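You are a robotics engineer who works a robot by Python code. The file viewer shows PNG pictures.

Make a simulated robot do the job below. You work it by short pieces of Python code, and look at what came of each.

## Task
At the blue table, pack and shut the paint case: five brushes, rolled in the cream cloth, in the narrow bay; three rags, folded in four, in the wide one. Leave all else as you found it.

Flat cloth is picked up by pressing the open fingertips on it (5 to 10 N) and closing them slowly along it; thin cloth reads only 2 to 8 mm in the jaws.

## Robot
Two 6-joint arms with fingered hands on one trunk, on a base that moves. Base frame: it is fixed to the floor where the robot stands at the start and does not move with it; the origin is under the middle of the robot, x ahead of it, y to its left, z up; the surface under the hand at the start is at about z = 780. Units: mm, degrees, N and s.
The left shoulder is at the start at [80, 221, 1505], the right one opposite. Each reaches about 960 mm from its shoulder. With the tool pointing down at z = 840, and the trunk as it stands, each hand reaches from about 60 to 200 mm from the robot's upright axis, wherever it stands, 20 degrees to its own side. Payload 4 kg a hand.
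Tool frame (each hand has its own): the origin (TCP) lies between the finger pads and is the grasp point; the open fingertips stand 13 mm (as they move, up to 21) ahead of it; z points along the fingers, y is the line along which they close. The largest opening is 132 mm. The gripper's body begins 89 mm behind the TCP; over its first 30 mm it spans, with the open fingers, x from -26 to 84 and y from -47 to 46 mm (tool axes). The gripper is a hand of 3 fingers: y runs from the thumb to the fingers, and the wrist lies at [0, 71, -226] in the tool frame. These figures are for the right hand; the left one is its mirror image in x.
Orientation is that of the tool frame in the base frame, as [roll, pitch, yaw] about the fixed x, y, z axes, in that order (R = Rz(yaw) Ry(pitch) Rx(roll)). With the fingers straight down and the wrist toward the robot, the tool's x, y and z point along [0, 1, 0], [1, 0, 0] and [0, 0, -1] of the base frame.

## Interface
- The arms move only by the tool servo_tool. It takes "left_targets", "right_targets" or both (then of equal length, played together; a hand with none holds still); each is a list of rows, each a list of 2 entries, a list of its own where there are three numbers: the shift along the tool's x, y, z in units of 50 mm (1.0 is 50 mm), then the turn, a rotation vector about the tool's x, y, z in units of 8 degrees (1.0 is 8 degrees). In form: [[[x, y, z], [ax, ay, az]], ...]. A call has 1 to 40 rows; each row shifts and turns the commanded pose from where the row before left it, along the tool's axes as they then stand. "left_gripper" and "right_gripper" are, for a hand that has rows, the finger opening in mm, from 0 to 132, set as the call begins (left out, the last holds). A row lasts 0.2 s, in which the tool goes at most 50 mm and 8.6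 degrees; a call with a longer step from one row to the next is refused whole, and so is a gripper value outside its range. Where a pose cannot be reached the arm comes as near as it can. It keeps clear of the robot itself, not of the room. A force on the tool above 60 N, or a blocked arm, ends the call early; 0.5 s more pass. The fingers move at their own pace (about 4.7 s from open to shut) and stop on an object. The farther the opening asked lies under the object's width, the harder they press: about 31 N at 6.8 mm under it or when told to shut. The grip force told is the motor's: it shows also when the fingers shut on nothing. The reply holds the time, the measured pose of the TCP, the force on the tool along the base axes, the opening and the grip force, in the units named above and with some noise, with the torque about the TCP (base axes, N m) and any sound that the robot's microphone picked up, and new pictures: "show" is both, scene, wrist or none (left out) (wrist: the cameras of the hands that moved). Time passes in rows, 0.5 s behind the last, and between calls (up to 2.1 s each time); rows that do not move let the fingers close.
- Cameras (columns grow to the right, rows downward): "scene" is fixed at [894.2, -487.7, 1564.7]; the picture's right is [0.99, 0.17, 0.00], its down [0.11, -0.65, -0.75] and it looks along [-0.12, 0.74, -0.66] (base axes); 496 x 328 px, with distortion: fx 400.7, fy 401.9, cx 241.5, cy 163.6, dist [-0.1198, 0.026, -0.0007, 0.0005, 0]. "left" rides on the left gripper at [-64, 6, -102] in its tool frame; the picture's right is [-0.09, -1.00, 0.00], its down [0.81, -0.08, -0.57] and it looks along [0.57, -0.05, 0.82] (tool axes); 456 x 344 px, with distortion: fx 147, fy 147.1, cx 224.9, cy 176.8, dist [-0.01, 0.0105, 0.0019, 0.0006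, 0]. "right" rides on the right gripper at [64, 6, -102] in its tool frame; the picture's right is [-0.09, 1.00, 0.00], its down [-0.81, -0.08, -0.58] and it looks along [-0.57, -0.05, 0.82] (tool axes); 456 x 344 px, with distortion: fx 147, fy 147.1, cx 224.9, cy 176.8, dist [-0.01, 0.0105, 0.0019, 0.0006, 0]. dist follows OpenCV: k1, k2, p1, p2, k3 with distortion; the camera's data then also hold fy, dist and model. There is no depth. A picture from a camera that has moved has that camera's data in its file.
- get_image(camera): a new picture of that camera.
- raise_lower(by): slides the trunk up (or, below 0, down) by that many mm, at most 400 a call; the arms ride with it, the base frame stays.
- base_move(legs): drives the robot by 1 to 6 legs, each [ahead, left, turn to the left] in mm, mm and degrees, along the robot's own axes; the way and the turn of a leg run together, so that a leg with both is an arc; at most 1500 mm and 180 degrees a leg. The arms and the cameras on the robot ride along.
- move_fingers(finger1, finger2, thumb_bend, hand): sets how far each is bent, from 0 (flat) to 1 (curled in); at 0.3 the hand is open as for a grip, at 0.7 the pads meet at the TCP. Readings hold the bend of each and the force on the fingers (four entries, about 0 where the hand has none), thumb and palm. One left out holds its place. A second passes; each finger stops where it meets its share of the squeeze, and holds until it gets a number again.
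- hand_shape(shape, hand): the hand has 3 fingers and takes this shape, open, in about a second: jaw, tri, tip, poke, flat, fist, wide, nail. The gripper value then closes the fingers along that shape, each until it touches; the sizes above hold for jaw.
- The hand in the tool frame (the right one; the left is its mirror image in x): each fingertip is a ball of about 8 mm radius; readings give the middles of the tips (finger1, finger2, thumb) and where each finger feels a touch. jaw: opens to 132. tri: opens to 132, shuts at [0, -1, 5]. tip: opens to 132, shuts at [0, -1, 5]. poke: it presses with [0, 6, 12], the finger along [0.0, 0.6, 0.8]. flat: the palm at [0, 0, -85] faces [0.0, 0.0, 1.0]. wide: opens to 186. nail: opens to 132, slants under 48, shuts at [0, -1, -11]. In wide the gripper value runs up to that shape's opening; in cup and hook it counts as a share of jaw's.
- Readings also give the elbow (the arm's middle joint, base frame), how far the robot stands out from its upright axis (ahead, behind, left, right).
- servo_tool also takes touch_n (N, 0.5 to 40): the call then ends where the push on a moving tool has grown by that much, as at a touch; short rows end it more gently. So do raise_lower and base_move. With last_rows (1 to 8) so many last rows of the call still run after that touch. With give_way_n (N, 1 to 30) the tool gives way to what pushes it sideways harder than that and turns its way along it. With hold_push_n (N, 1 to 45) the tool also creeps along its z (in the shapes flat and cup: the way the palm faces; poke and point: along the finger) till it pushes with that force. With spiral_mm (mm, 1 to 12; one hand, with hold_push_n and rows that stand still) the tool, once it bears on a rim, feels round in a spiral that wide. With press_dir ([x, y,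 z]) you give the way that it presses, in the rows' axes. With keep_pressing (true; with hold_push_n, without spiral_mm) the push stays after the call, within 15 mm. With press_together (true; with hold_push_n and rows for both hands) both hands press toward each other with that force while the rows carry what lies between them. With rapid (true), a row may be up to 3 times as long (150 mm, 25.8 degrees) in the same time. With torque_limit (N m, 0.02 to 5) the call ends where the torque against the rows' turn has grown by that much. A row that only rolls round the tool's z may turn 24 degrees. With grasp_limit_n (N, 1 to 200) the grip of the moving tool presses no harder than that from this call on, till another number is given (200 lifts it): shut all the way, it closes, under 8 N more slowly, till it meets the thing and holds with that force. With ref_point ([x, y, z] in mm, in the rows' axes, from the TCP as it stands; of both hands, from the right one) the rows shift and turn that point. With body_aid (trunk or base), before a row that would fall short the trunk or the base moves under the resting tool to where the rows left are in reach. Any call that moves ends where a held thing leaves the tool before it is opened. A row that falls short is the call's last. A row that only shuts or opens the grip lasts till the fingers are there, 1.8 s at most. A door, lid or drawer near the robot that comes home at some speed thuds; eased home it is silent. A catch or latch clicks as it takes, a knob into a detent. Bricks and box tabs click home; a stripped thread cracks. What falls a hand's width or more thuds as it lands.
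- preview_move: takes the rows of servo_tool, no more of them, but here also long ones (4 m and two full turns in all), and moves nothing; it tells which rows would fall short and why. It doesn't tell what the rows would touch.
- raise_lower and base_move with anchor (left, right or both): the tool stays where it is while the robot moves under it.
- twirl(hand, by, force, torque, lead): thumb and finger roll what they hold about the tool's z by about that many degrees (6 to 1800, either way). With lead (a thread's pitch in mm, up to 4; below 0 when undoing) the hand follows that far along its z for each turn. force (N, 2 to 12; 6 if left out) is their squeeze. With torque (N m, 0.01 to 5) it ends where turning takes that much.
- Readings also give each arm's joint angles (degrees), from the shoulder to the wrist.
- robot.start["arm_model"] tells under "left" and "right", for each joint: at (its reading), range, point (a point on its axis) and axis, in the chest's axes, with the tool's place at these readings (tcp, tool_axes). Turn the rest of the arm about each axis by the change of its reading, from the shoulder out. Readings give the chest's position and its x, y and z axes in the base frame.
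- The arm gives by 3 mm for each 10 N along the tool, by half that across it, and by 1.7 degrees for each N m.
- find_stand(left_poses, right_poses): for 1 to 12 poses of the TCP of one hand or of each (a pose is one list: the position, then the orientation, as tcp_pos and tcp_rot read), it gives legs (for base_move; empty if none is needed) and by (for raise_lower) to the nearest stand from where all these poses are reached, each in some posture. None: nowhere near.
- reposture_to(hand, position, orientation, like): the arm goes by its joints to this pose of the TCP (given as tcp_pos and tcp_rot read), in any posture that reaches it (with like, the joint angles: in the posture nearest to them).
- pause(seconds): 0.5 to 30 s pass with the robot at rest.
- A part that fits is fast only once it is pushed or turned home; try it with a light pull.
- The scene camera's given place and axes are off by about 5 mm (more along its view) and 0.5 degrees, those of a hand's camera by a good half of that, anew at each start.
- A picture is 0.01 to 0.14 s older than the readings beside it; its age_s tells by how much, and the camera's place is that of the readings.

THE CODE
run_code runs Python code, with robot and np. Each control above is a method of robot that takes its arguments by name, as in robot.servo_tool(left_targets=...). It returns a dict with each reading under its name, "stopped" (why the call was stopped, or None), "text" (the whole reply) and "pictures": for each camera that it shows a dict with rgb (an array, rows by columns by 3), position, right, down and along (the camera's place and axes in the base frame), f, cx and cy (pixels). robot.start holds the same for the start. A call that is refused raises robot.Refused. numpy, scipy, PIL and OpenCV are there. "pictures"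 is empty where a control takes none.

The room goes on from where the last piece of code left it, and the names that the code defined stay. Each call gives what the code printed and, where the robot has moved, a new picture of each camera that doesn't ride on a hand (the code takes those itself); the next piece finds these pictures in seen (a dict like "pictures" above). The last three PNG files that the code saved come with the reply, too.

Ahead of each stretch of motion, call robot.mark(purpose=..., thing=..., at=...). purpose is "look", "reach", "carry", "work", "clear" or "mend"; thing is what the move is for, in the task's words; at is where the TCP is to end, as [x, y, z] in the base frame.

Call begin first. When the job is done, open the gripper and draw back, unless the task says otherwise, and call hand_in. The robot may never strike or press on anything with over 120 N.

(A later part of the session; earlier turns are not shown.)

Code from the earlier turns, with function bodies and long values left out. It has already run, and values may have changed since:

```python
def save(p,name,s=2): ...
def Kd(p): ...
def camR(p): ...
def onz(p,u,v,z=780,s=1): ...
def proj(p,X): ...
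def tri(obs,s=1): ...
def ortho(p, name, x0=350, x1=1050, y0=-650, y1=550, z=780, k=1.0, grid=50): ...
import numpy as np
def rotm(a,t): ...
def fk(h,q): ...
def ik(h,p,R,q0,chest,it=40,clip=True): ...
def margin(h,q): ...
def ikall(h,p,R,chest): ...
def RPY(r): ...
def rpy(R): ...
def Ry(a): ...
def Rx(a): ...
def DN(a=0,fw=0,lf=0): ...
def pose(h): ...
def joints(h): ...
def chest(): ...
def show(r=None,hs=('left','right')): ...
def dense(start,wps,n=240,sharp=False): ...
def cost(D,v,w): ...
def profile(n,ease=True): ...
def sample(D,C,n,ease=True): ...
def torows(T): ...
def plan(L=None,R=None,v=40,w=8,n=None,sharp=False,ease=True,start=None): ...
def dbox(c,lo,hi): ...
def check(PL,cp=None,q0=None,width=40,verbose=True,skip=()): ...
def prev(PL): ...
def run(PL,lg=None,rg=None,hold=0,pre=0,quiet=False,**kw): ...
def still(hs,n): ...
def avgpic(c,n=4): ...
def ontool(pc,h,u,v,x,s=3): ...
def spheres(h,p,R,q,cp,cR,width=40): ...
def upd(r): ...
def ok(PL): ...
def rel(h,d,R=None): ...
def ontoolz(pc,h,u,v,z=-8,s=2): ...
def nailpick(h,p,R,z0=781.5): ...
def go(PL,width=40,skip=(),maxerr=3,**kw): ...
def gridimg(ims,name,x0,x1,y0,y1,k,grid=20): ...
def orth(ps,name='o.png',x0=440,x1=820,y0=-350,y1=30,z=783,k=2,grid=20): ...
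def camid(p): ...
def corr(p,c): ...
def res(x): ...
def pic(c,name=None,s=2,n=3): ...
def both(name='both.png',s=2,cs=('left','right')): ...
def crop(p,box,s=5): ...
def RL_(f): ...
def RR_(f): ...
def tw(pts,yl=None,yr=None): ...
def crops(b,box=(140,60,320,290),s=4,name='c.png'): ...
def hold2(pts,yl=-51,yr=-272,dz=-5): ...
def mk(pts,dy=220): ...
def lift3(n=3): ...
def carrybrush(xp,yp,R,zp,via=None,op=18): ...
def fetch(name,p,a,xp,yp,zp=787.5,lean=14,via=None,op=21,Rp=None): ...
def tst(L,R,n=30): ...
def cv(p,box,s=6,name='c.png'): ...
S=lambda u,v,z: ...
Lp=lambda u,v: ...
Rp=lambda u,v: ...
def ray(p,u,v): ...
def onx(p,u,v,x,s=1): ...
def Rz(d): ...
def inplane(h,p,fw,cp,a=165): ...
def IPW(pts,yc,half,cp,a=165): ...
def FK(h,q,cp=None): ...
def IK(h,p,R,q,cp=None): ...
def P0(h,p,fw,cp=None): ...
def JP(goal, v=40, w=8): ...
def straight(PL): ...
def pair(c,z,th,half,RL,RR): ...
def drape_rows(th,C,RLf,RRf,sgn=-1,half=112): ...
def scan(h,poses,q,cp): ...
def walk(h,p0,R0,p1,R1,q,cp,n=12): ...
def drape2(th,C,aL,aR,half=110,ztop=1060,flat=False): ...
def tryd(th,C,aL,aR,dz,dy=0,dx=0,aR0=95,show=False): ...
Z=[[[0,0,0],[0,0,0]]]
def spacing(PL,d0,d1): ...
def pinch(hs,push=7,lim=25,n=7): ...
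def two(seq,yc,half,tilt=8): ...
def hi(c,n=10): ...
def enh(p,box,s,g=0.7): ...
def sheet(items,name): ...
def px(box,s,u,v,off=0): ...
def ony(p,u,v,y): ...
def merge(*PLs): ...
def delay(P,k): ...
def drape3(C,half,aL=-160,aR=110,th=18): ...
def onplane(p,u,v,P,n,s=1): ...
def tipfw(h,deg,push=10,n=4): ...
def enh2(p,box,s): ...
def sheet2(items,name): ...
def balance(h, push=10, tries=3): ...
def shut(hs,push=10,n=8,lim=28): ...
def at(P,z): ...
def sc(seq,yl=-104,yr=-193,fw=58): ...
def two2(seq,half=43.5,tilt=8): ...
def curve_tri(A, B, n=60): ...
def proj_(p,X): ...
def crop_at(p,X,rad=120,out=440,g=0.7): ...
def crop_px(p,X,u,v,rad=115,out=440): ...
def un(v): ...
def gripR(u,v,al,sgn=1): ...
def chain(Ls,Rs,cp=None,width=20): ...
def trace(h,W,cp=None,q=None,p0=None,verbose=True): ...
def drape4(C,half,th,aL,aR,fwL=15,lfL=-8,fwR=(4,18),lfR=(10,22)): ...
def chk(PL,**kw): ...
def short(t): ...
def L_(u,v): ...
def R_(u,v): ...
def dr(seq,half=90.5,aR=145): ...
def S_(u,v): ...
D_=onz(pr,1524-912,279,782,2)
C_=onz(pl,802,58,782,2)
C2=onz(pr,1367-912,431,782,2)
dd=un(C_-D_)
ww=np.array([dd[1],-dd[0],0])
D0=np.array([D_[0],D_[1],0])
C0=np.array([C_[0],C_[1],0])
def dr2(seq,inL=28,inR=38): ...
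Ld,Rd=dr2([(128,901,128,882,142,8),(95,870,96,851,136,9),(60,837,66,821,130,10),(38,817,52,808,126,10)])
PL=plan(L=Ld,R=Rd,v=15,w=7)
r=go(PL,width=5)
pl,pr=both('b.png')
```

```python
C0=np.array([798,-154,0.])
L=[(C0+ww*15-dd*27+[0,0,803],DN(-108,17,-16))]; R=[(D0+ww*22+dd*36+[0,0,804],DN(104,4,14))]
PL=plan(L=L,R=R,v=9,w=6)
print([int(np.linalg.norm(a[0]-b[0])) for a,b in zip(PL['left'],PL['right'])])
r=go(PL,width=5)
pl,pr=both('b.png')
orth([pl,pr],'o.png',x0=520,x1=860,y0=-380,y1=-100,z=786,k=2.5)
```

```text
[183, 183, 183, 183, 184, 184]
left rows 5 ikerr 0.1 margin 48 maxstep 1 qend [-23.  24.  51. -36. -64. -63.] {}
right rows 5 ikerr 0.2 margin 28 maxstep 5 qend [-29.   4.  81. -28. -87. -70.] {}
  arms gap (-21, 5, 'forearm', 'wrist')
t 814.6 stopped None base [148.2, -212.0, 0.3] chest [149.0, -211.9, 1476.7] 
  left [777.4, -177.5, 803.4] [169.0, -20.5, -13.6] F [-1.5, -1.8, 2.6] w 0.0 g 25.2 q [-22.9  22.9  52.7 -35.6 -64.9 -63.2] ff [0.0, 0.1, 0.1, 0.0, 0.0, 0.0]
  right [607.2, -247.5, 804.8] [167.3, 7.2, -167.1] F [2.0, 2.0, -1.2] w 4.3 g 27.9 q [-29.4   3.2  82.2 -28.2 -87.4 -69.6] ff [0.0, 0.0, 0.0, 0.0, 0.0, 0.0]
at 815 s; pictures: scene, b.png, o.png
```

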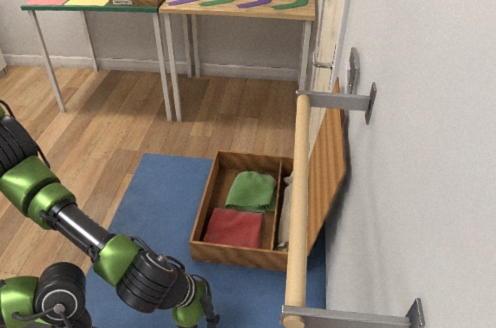

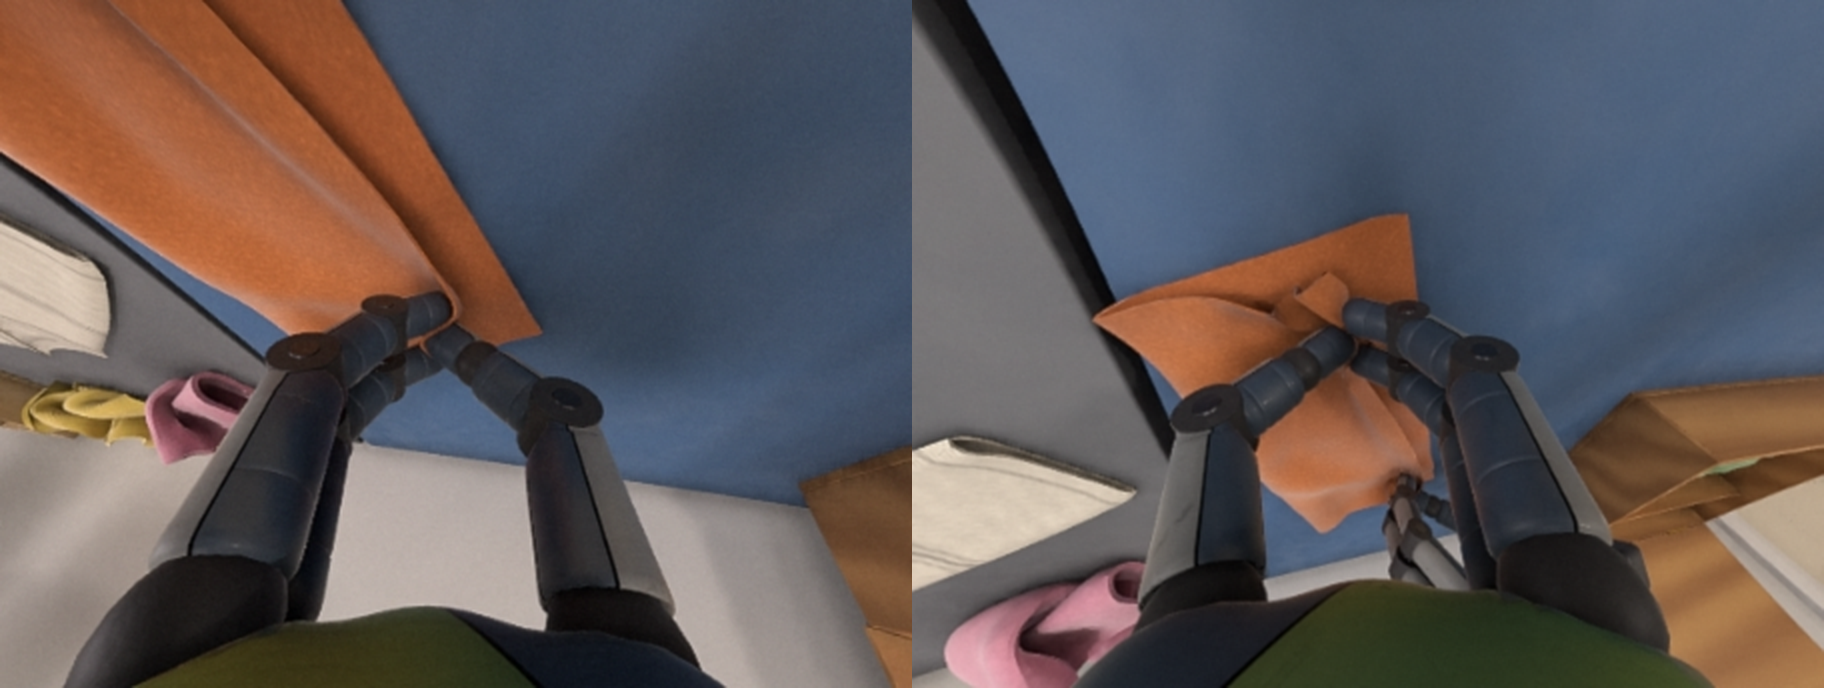

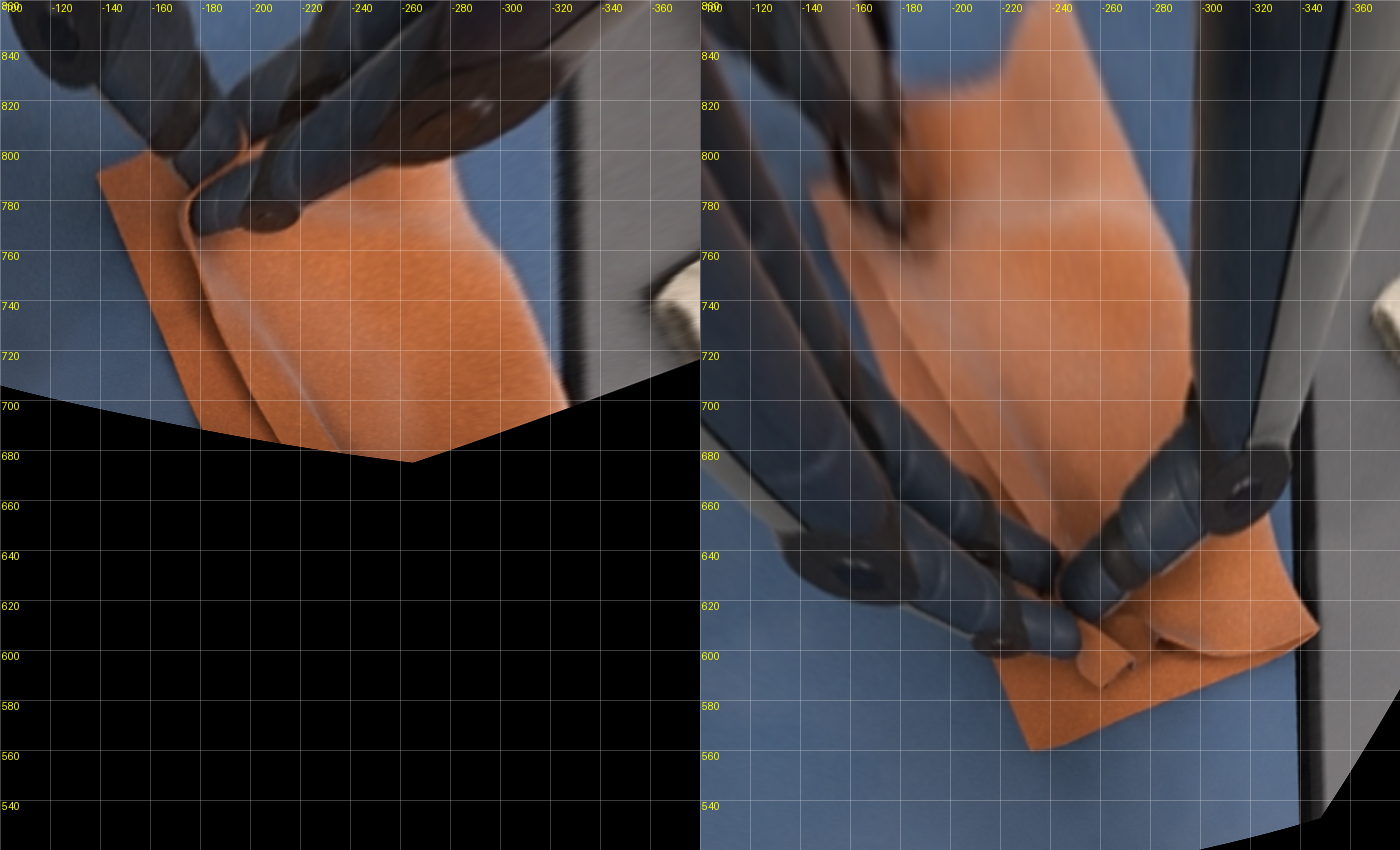

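```python
pL,RL=pose('left'); pR,RR_=pose('right')
L=[(pL-ww*8+[0,0,6],RL),(pL-ww*16+[0,0,35],RL),((745,-120,915),DN(-150,14,-12))]
R=[(pR-ww*8+[0,0,6],RR_),(pR-ww*14+[0,0,35],RR_),((595,-270,915),DN(140,4,6))]
PL=plan(L=L,R=R,v=20,w=7)
robot.mark(purpose='clear',thing='orange rag',at=[595,-270,915])
r=go(PL,width=24,lg=24,rg=24,pre=4)
pl,pr=both('b.png')
orth([pl,pr],'o.png',x0=520,x1=860,y0=-380,y1=-100,z=786,k=2.5)
```

```text
left rows 11 ikerr 0.2 margin 45 maxstep 7 qend [ -17.    7.   92.  -27.  -57. -119.] {}
right rows 11 ikerr 0.2 margin 21 maxstep 6 qend [ -31.   -4.  107.  -35.  -84. -108.] {}
  arms gap (-26, 3, 'forearm', 'wrist')
t 819.4 stopped None base [148.2, -211.9, 0.3] chest [148.6, -211.6, 1476.6] 
  left [744.9, -120.1, 914.4] [-174.2, -17.3, -59.3] F [0.6, -0.2, 0.1] w 25.2 g 0.0 q [ -17.1    6.4   92.4  -27.2  -58.  -119.3] ff [0.0, 0.0, 0.1, 0.0, 0.0, 0.0]
  right [595.0, -270.1, 914.4] [179.1, 6.8, -130.6] F [0.0, 1.7, -0.9] w 23.2 g 0.1 q [ -31.6   -4.5  107.6  -35.3  -84.4 -107.4] ff [0.1, 0.0, 0.0, 0.0, 0.0, 0.1]
at 819 s; pictures: scene, b.png, o.png
```

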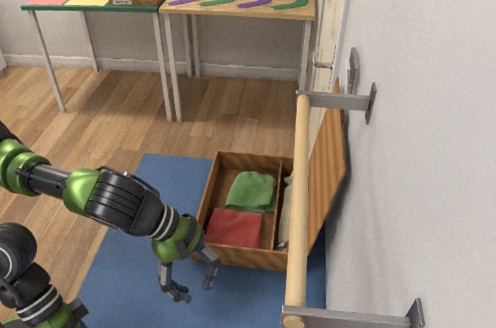

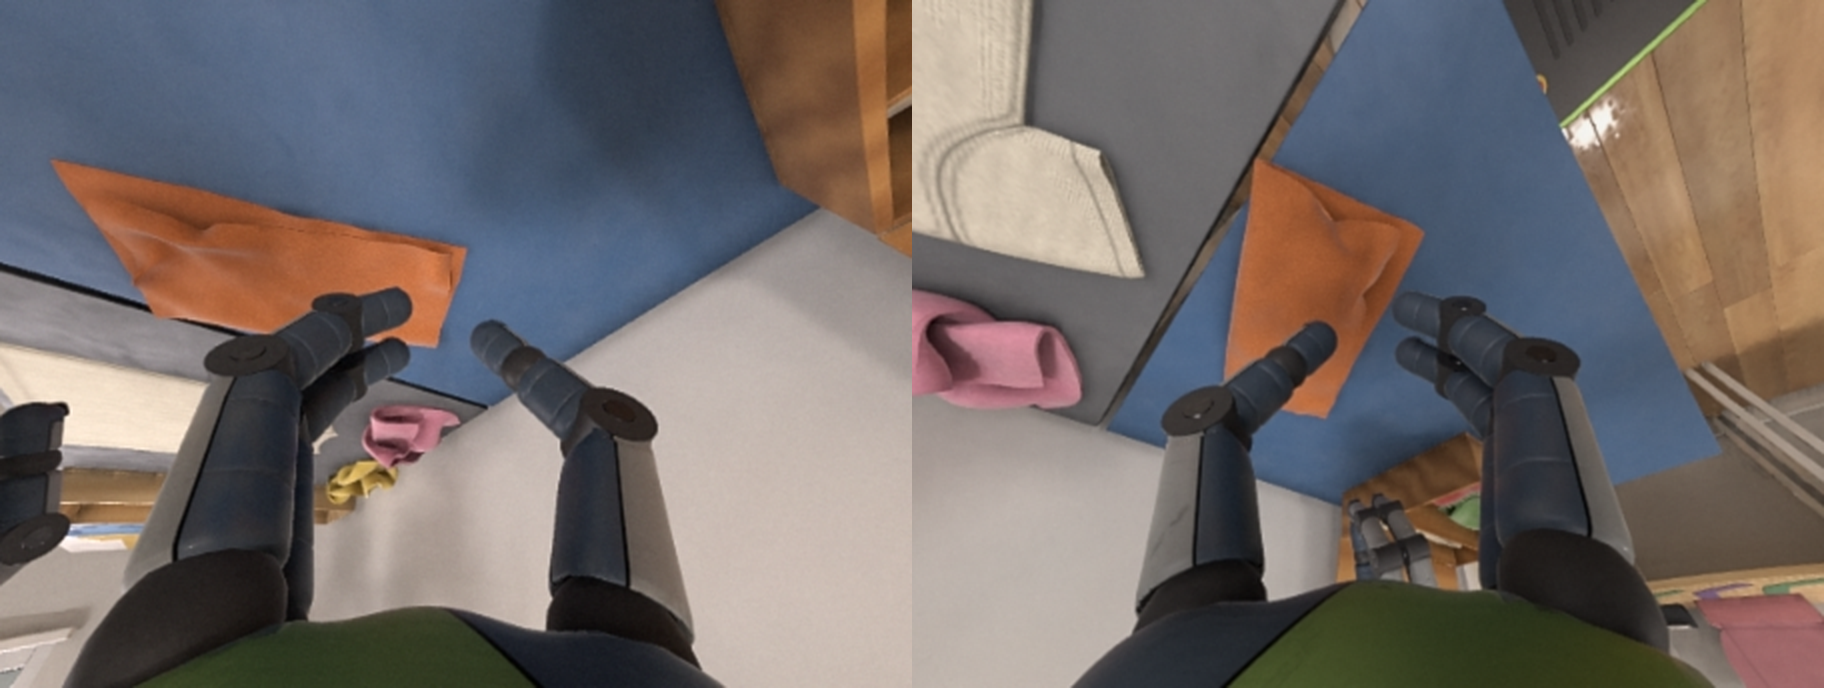

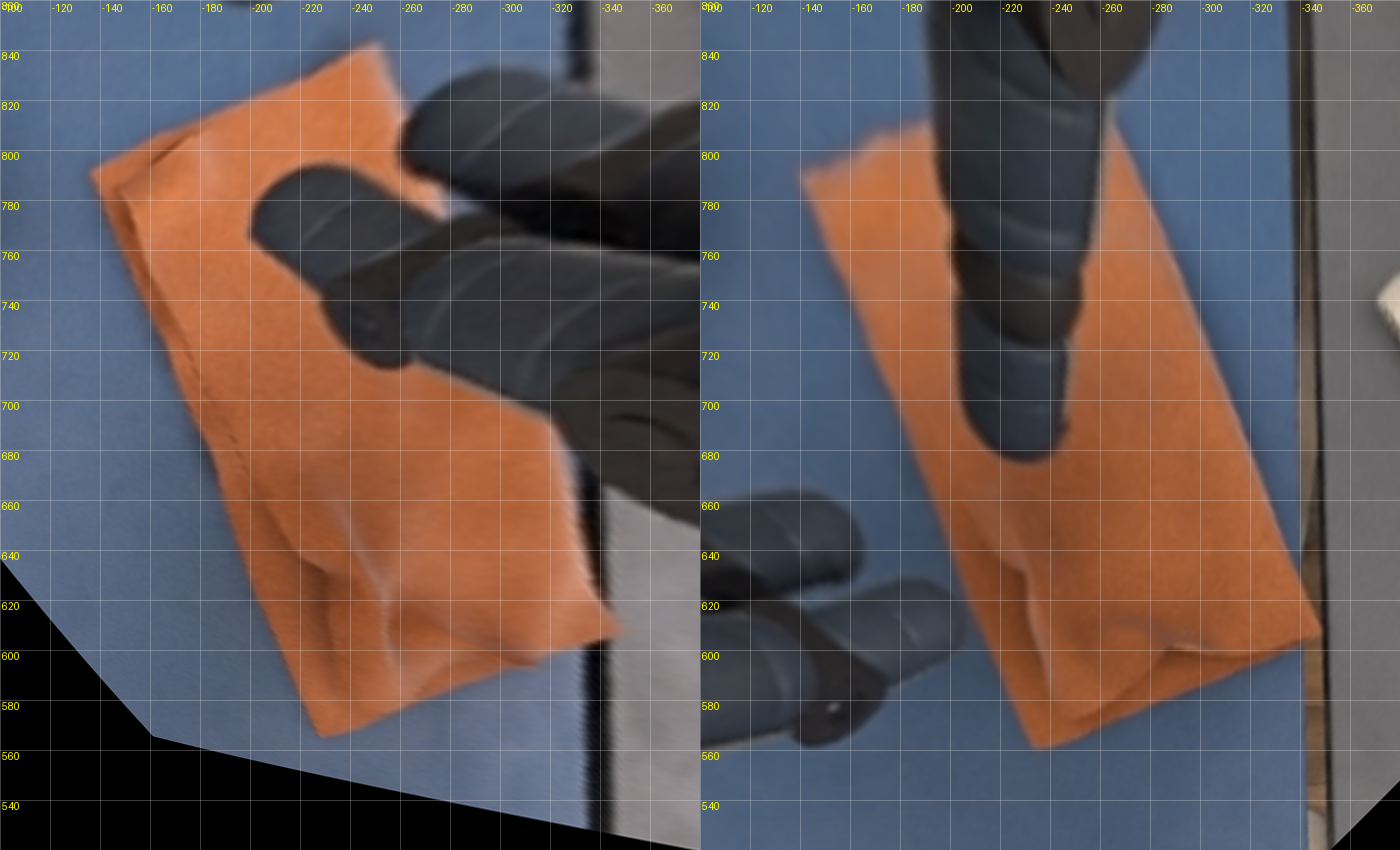

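```python
us=un([0.927,0.375,0]); N0=np.array([584,-288,0.]); T0=N0+70*us
a0=186; a1=a0-20.4; T1=np.array([428+70,-216,0.])
PL=plan(L=[((650,-60,925),DN(-165,22,-10)),((530,-20,905),DN(-176,38,-8))],R=[((T0[0]-8,T0[1],850),DN(a0-8,1,1)),((T0[0],T0[1],803),DN(a0,0,0))],v=28,w=8)
st={h:PL[h][-1] for h in PL}
PL2=plan(L=[st['left']],R=[((T1[0],T1[1],797),DN(a1,0,0))],start=st,v=20)
print(short(chk({h:list(PL[h])+list(PL2[h]) for h in PL},width=26)))
robot.mark(purpose='reach',thing='orange rag (half-folded strip)',at=[round(T0[0]),round(T0[1]),798])
r=go(PL,width=26,lg=56,rg=26)
pl,pr=both('b.png')
```

```text
ikerr 0.3 margin 27 | ikerr 0.1 margin 18 gap (17, 2, 'wrist', 'wrist') 
left rows 11 ikerr 0.3 margin 27 maxstep 30 qend [  -8.  -39.  114. -104.   -9.  -64.] {}
right rows 11 ikerr 0.1 margin 18 maxstep 6 qend [ -24.    2.   81.  -17.  -46. -154.] {}
  arms gap (17, 2, 'wrist', 'wrist')
t 822.3 stopped None base [148.2, -211.9, 0.3] chest [147.1, -211.2, 1476.6] 
  left [530.0, -20.0, 904.1] [-142.1, -10.6, -87.0] F [0.6, -0.7, -0.1] w 55.4 g 0.0 q [  -8.5  -39.6  114.3 -109.9   -9.3  -57.2] ff [0.0, 0.0, 0.0, 0.1, 0.0, 0.0]
  right [649.3, -260.8, 804.3] [-179.6, 0.2, -84.2] F [0.2, 0.5, -0.6] w 24.4 g 0.1 q [ -24.6    1.7   82.3  -16.9  -46.4 -153.2] ff [0.1, 0.0, 0.0, 0.0, 0.0, 0.1]
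at 822 s; pictures: scene, b.png
```

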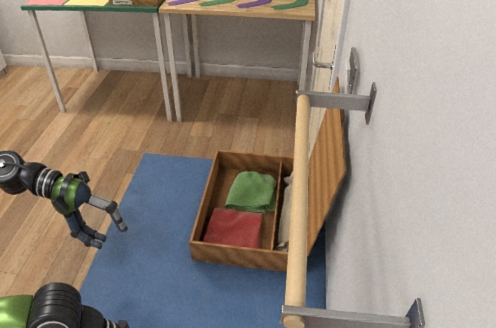

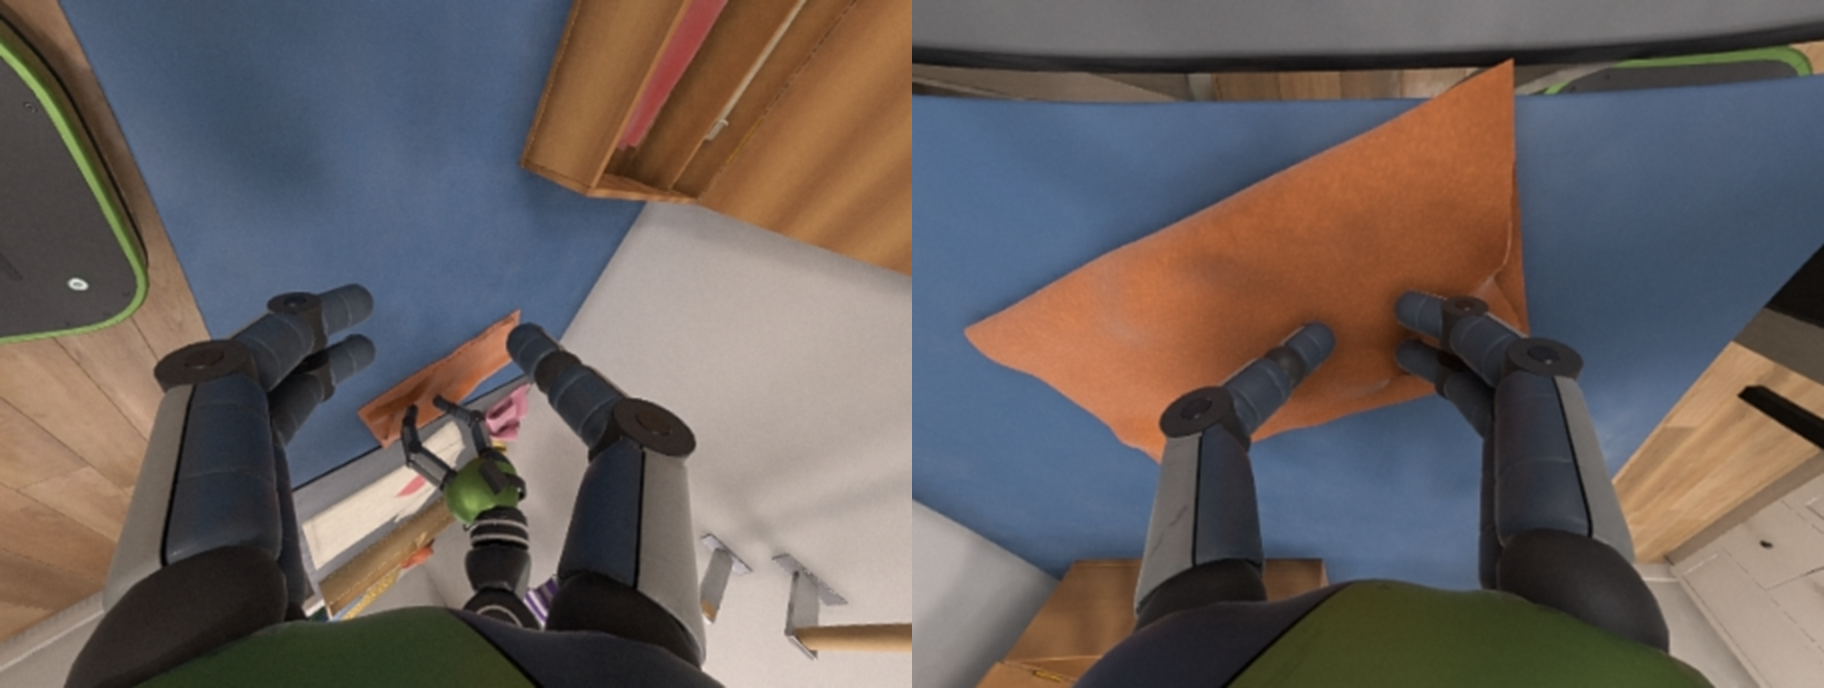

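```python
robot.mark(purpose='work',thing='orange rag (slide to the edge)',at=[498,-216,797])
r=robot.servo_tool(right_targets=[[[0,0,5/50],[0,0,0]]]+Z*2,hold_push_n=6); upd(r); print(r['right_tcp_pos'],r['right_wrist_force'])
z=pose('right')[0][2]
PL=plan(R=[((T1[0],T1[1],z),DN(a1,0,0))],v=16,w=5)
r=go(PL,width=26,hold_push_n=6)
pl,pr=both('b.png')
orth([pl,pr],'o.png',x0=400,x1=740,y0=-340,y1=-100,z=784,k=2.5)
```

```text
[648.8, -260.7, 795.5] [-1.3, -0.9, 8.8]
right rows 12 ikerr 0.1 margin 21 maxstep 5 qend [ -48.   -9.   92.  -38.  -67. -107.] {}
t 826.4 stopped None base [148.2, -212.0, 0.3] chest [146.3, -211.3, 1476.7] 
  right [499.3, -216.4, 795.5] [179.8, 0.0, -104.2] F [2.1, 0.0, 7.1] w 26.4 g 0.2 q [ -48.4   -9.7   92.7  -38.1  -67.5 -106.9] ff [0.0, 0.0, 0.1, 0.0, 0.1, 0.0]
at 826 s; pictures: scene, b.png, o.png
```

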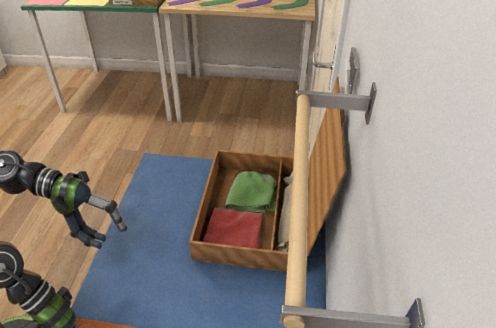

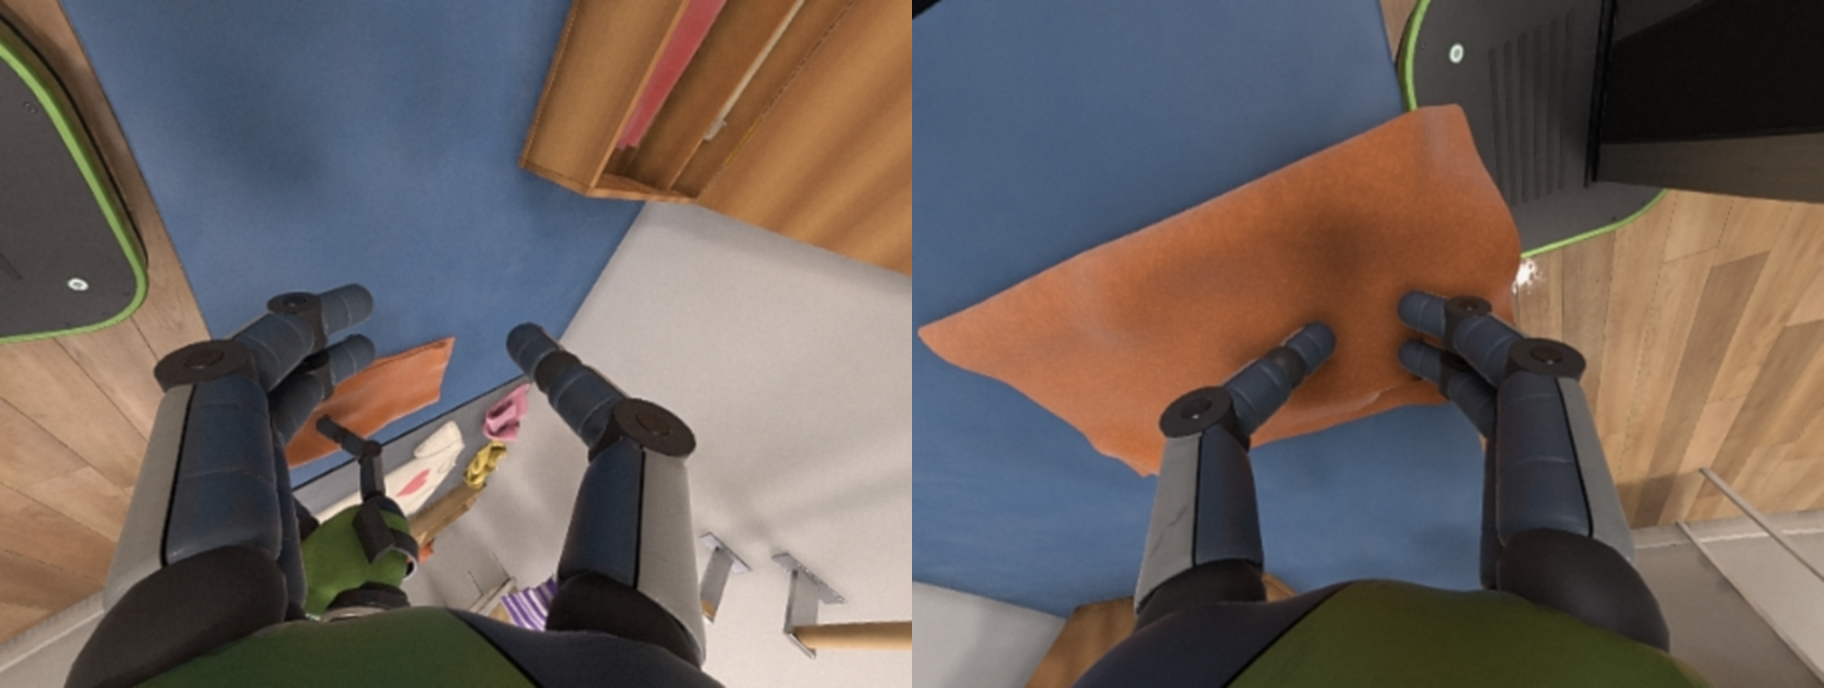

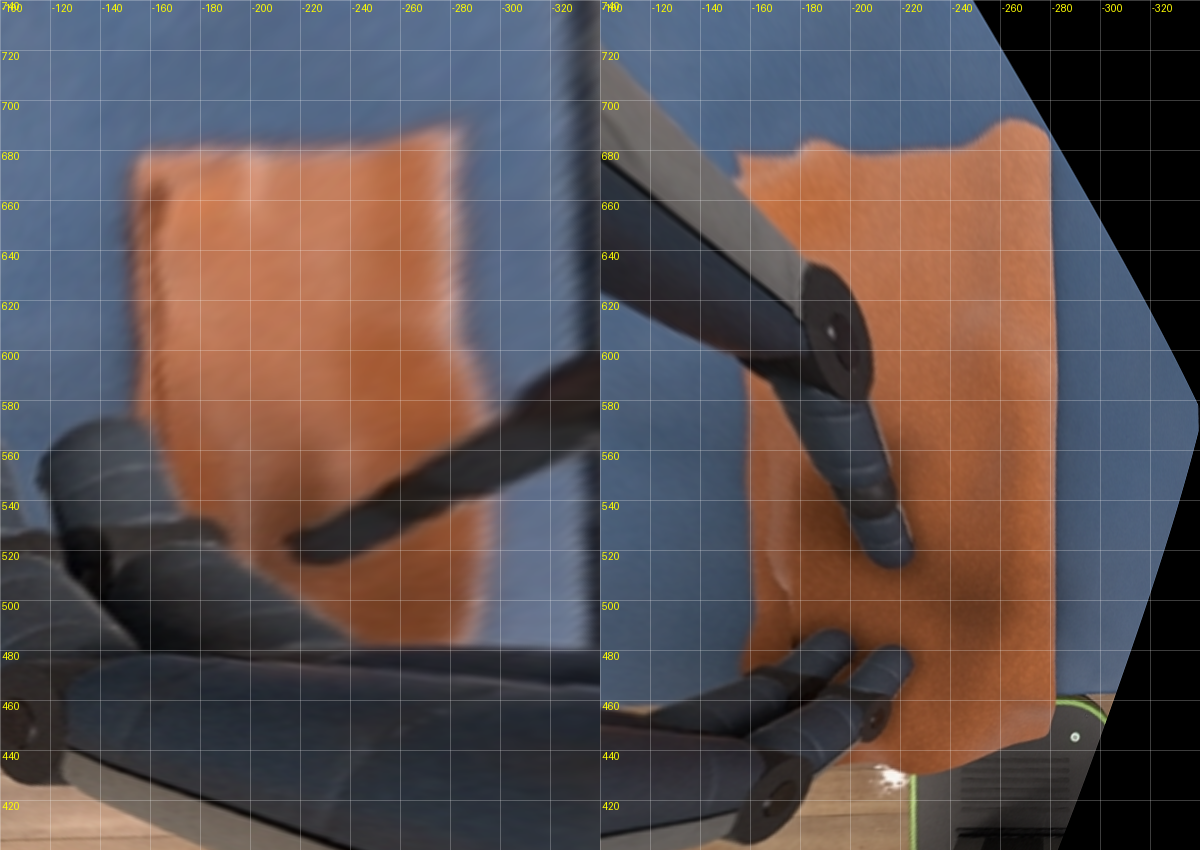

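```python
SL=DN(-180,58,-8.5); SR=DN(180,58,8.5); yl,yr=-186,-270
L=[((500,-50,905),DN(-178,44,-8)),((445,-120,885),DN(-180,52,-8.5)),((405,yl+4,822),SL),((418,yl,775),SL)]
R=[((496,-222,835),DN(168,8,2)),((445,-258,858),DN(176,36,7)),((407,yr,822),DN(180,54,8.5)),((420,yr,775),SR)]
PL=plan(L=L,R=R,v=26,w=7.5)
robot.mark(purpose='reach',thing='orange rag (strip end)',at=[420,yr,775])
check(PL,width=56); print(ok(PL))
```

```text
left rows 13 ikerr 0.2 margin 3 maxstep 19 qend [-100.  -10.   55.  -88. -103.  -37.] {}
right rows 13 ikerr 0.2 margin 2 maxstep 12 qend [-102.  -14.   59.  -86. -105.  -36.] {}
  arms gap (-49, 13, 'wrist', 'wrist')
True
at 827 s; pictures: scene
```

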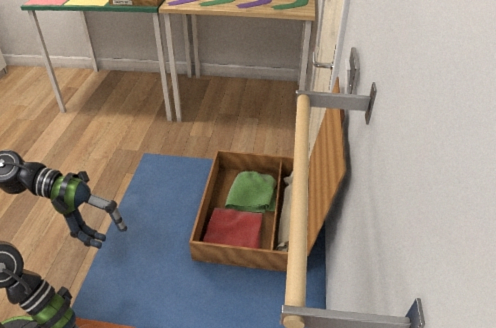

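```python
yl,yr=-184,-271
L=[((500,-50,905),DN(-178,44,-8)),((447,-120,885),DN(-180,52,-8.5)),((411,yl+4,824),DN(-180,56,-8.5)),((420,yl,776),SL)]
R=[((496,-222,835),DN(168,8,2)),((447,-258,858),DN(176,36,7)),((412,yr,824),DN(180,54,8.5)),((422,yr,776),SR)]
PL=plan(L=L,R=R,v=26,w=7.5)
r=go(PL,width=56,lg=56,rg=56)
pl,pr=both('b.png')
```

```text
left rows 13 ikerr 0.3 margin 5 maxstep 19 qend [-100.  -11.   56.  -88. -103.  -38.] {}
right rows 13 ikerr 0.3 margin 4 maxstep 11 qend [-101.  -15.   60.  -87. -104.  -37.] {}
  arms gap (-46, 13, 'wrist', 'wrist')
t 831.1 stopped None base [148.2, -211.9, 0.3] chest [146.6, -211.9, 1476.6] 
  left [420.5, -184.3, 775.7] [-122.2, -8.2, -89.8] F [0.5, -1.3, -1.3] w 55.4 g 0.1 q [-100.4  -10.4   56.2  -87.7 -103.5  -38. ] ff [0.0, 0.0, 0.1, 0.0, 0.0, 0.0]
  right [421.1, -272.0, 772.1] [-121.9, 8.6, -89.7] F [2.5, 0.3, -1.7] w 56.8 g 0.0 q [-102.9  -14.2   58.   -85.4 -105.5  -35.6] ff [0.0, 0.1, 0.1, 0.0, 0.0, 0.1]
at 831 s; pictures: scene, b.png
```

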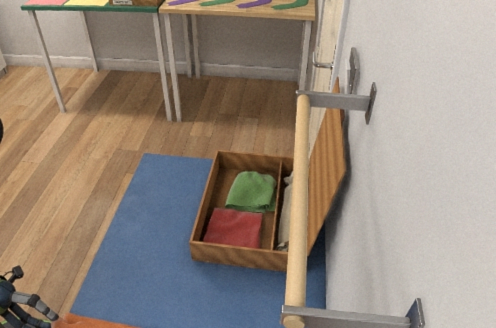

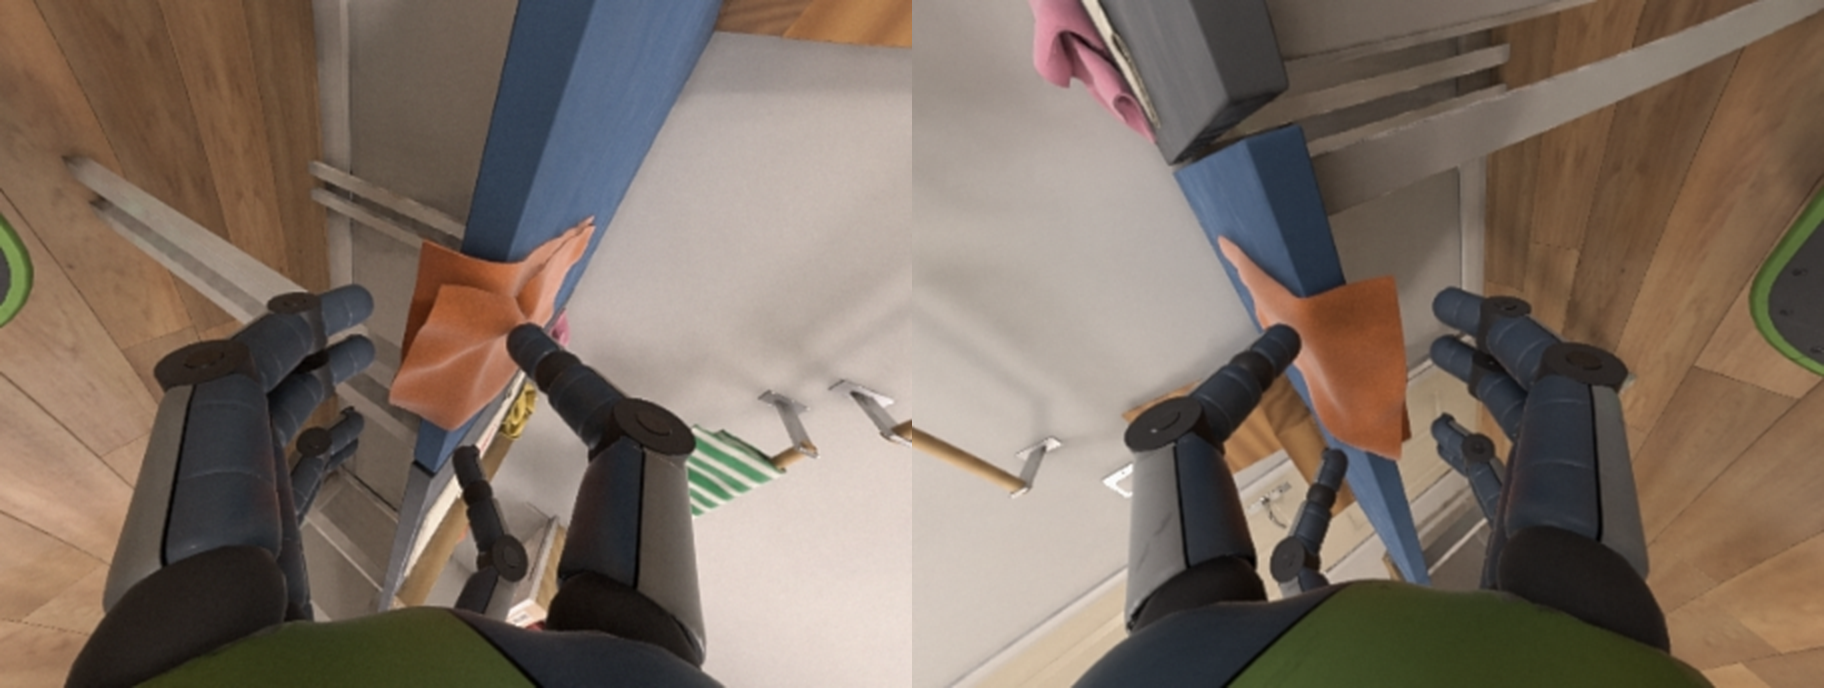

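```python
pl=hi('left'); pr=hi('right')
bl=(180,100,310,230); br=(140,105,270,235)
sheet([(pl,bl,7,0.7),(pr,br,7,0.7)],'c.png')
print(tri([(pl,424,240),(pr,1410-912,438)],2), tri([(pl,438,285),(pr,1399-912,458)],2), tri([(pl,389,402),(pr,1394-912,276)],2))
```

```text
(array([ 439.6, -154.6,  748.2]), [0.0, 0.0]) (array([ 427.2, -163.5,  766.3]), [0.3, 0.3]) (array([ 448.5, -276.1,  734.6]), [0.3, 0.3])
at 831 s; pictures: c.png
```

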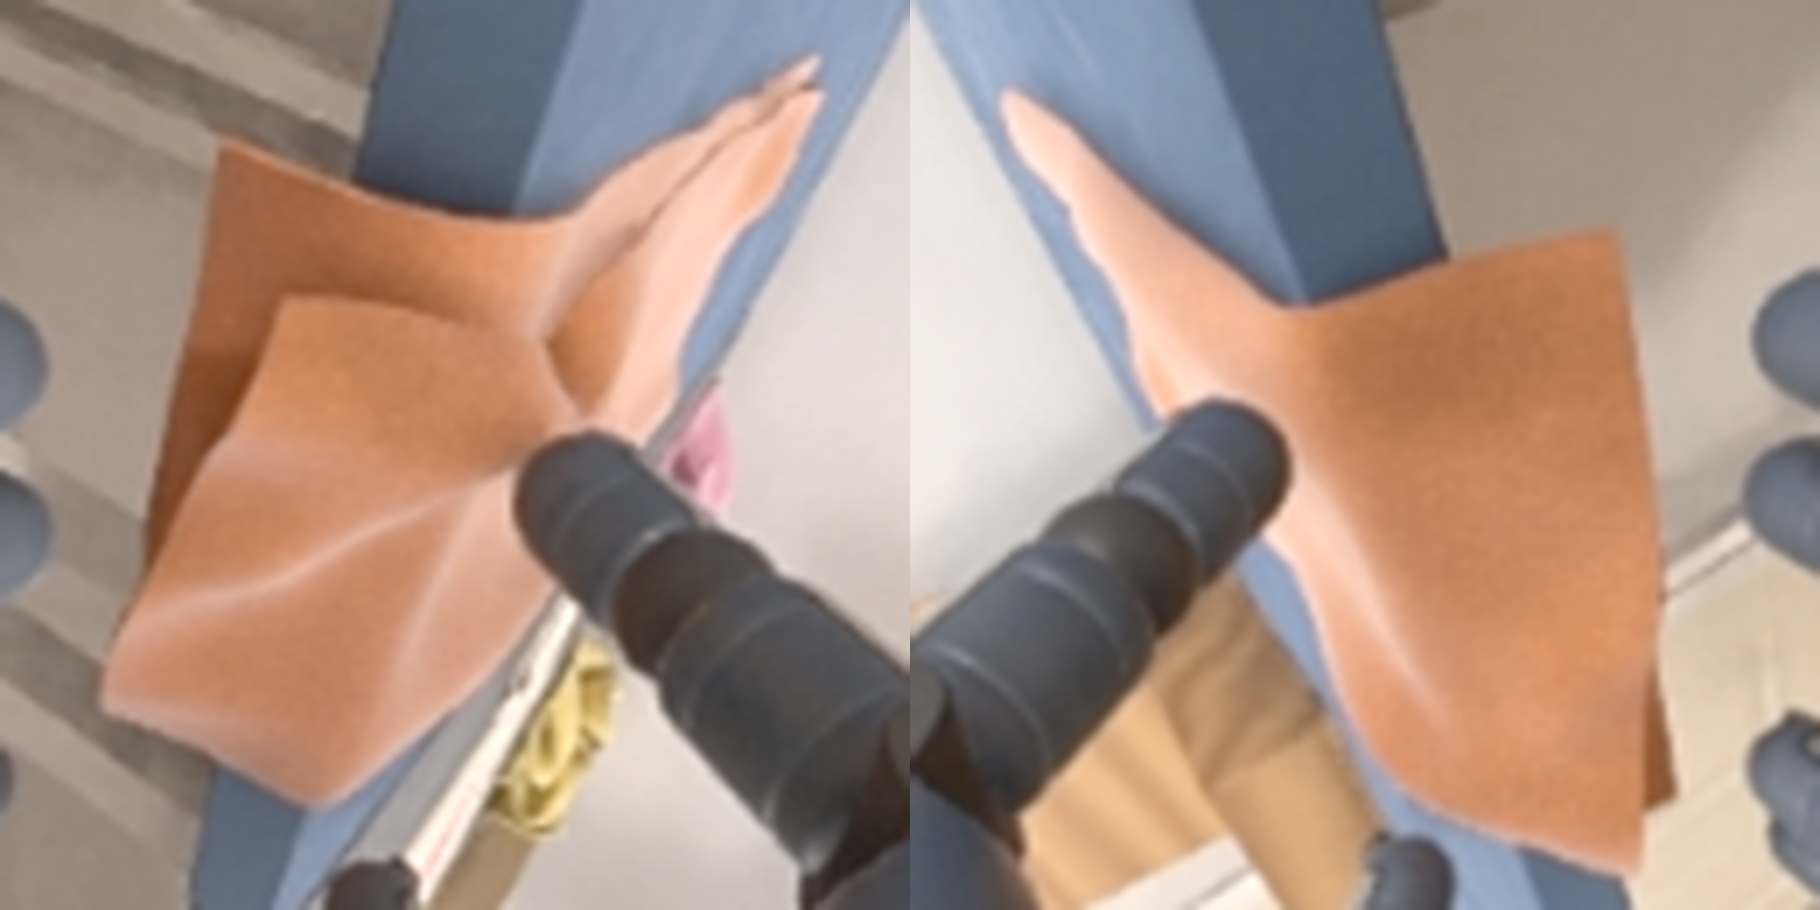

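```python
def tcp_from_ball(bx,bz,w,R,y): 
    p=np.array([bx,y,bz])-R@np.array([0,w/2+9,6.]); p[1]=y; return p
L=[(tcp_from_ball(418,727,80,SL,yl),SL),(tcp_from_ball(463,727,80,SL,yl),SL)]
R=[(tcp_from_ball(420,722,80,SR,yr),SR),(tcp_from_ball(468,722,80,SR,yr),SR)]
print(L[-1][0],R[-1][0])
PL=plan(L=L,R=R,v=11,w=7)
robot.mark(purpose='reach',thing='orange rag (strip end)',at=np.round(R[-1][0]).tolist())
r=go(PL,width=80,lg=80,rg=80,pre=2,skip=('table',),touch_n=6)
pl,pr=both('b.png')
```

```text
[ 483.9 -184.   771.2] [ 488.9 -271.   766.2]
left rows 9 ikerr 0.3 margin 8 maxstep 3 qend [ -80.  -10.   54. -102.  -89.  -35.] {}
right rows 9 ikerr 0.2 margin 7 maxstep 4 qend [ -76.  -13.   55. -104.  -88.  -33.] {}
  arms gap (-48, 9, 'wrist', 'wrist')
t 835.4 stopped None base [148.2, -211.9, 0.3] chest [146.7, -211.9, 1476.6] 
  left [484.4, -184.1, 771.1] [-122.1, -8.8, -89.9] F [0.3, -1.1, -0.8] w 79.2 g 0.1 q [ -80.9   -9.7   54.4 -101.2  -89.9  -35.2] ff [0.0, 0.0, 0.0, 0.1, 0.0, 0.0]
  right [489.2, -271.8, 766.7] [-121.9, 8.1, -90.3] F [2.9, -0.7, -0.7] w 80.3 g 0.0 q [ -77.7  -13.    55.6 -103.3  -88.9  -33.6] ff [0.0, 0.0, 0.1, 0.0, 0.0, 0.1]
at 835 s; pictures: scene, b.png
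```

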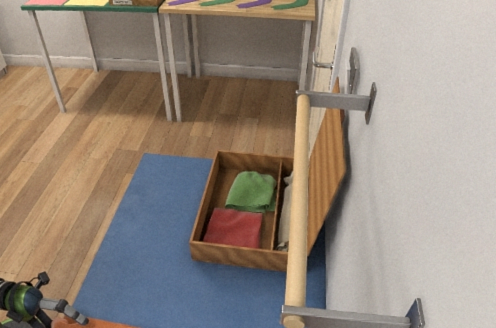

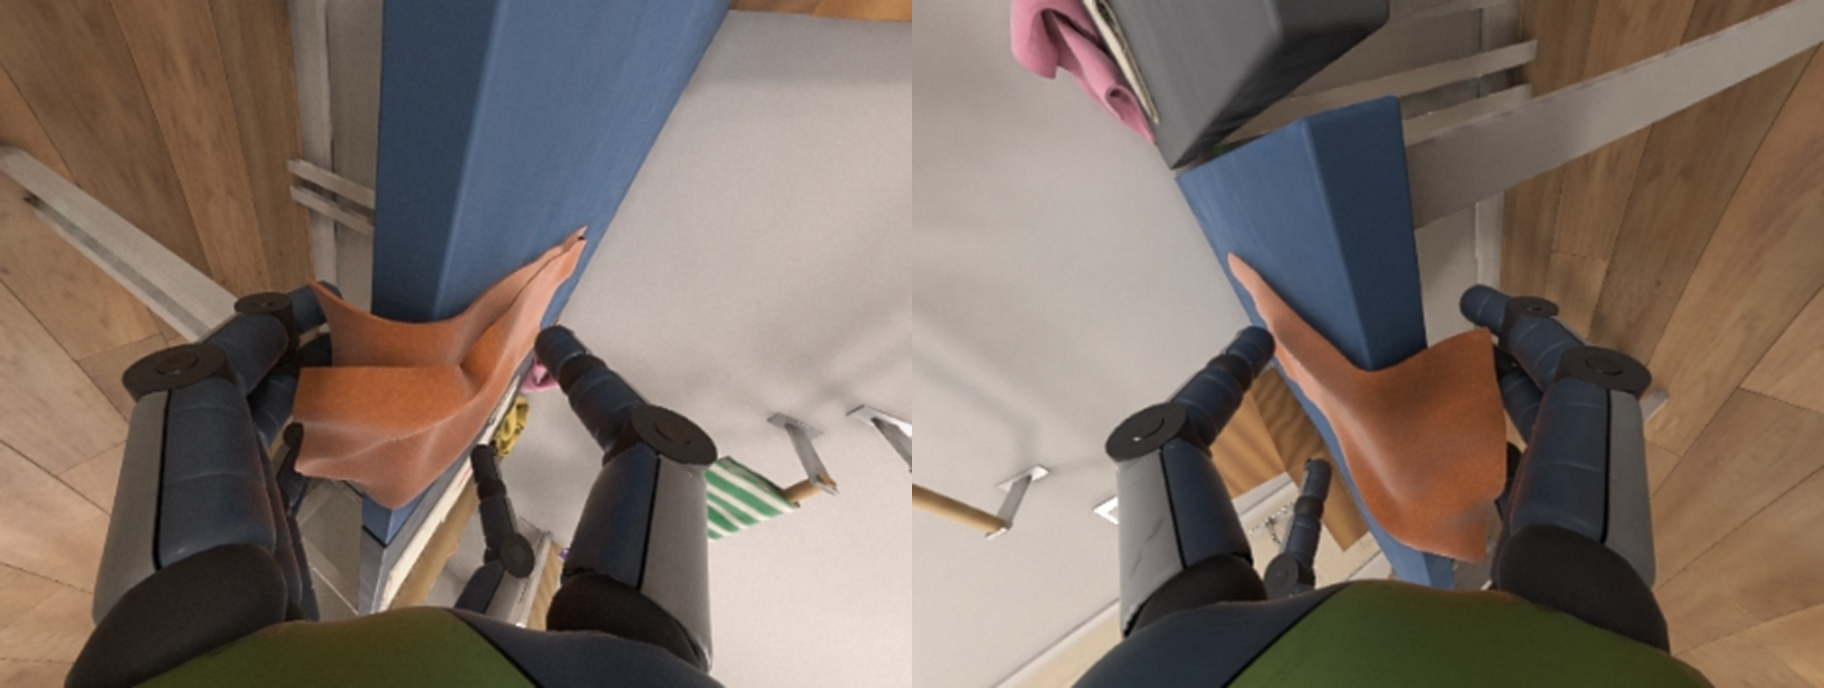

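```python
yl,yr=-179,-266
bl_=[(453,739,70),(444,755,58),(437,770,44),(435,777,30)]; br_=[(457,735,70),(446,753,58),(436,769,44),(432,777,30)]
L=[(tcp_from_ball(x,z,w,SL,yl),SL) for x,z,w in bl_]; R=[(tcp_from_ball(x,z,w,SR,yr),SR) for x,z,w in br_]
PL=plan(L=L,R=R,n=9,ease=False)
print(np.round([p for p,_ in PL['right']]))
robot.mark(purpose='work',thing='orange rag (strip end)',at=np.round(R[-1][0]).tolist())
r=go(PL,width=50,lg=30,rg=30,skip=('table',))
pl,pr=both('b.png')
```

```text
[[ 489. -272.  767.]
 [ 484. -269.  770.]
 [ 478. -266.  773.]
 [ 473. -266.  777.]
 [ 468. -266.  782.]
 [ 463. -266.  786.]
 [ 458. -266.  791.]
 [ 452. -266.  795.]
 [ 446. -266.  799.]
 [ 440. -266.  800.]]
left rows 9 ikerr 0.1 margin 14 maxstep 2 qend [-93. -15.  66. -94. -98. -43.] {}
right rows 9 ikerr 0.2 margin 13 maxstep 2 qend [ -94.  -18.   68.  -92. -100.  -42.] {}
  arms gap (-49, 0, 'wrist', 'wrist')
t 837.6 stopped stopped in row 9 (right hand): the held thing left the tool; the commanded pose is now the measured one base [148.3, -212.0, 0.3] chest [146.3, -211.9, 1476.6] 
  left [442.3, -179.0, 799.8] [-121.8, -8.5, -90.5] F [0.6, -1.4, -1.6] w 27.5 g 0.2 q [-94.  -15.2  65.7 -93.5 -98.6 -42.5] ff [0.0, 0.0, 0.0, 0.0, 0.1, 0.0]
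  right [439.1, -265.4, 800.6] [-122.0, 8.6, -89.8] F [3.0, 0.1, -1.9] w 28.4 g 0.1 q [ -95.9  -18.    68.1  -91.5 -100.6  -42. ] ff [0.1, 0.0, 0.0, 0.0, 0.1, 0.0]
at 838 s; pictures: scene, b.png
```

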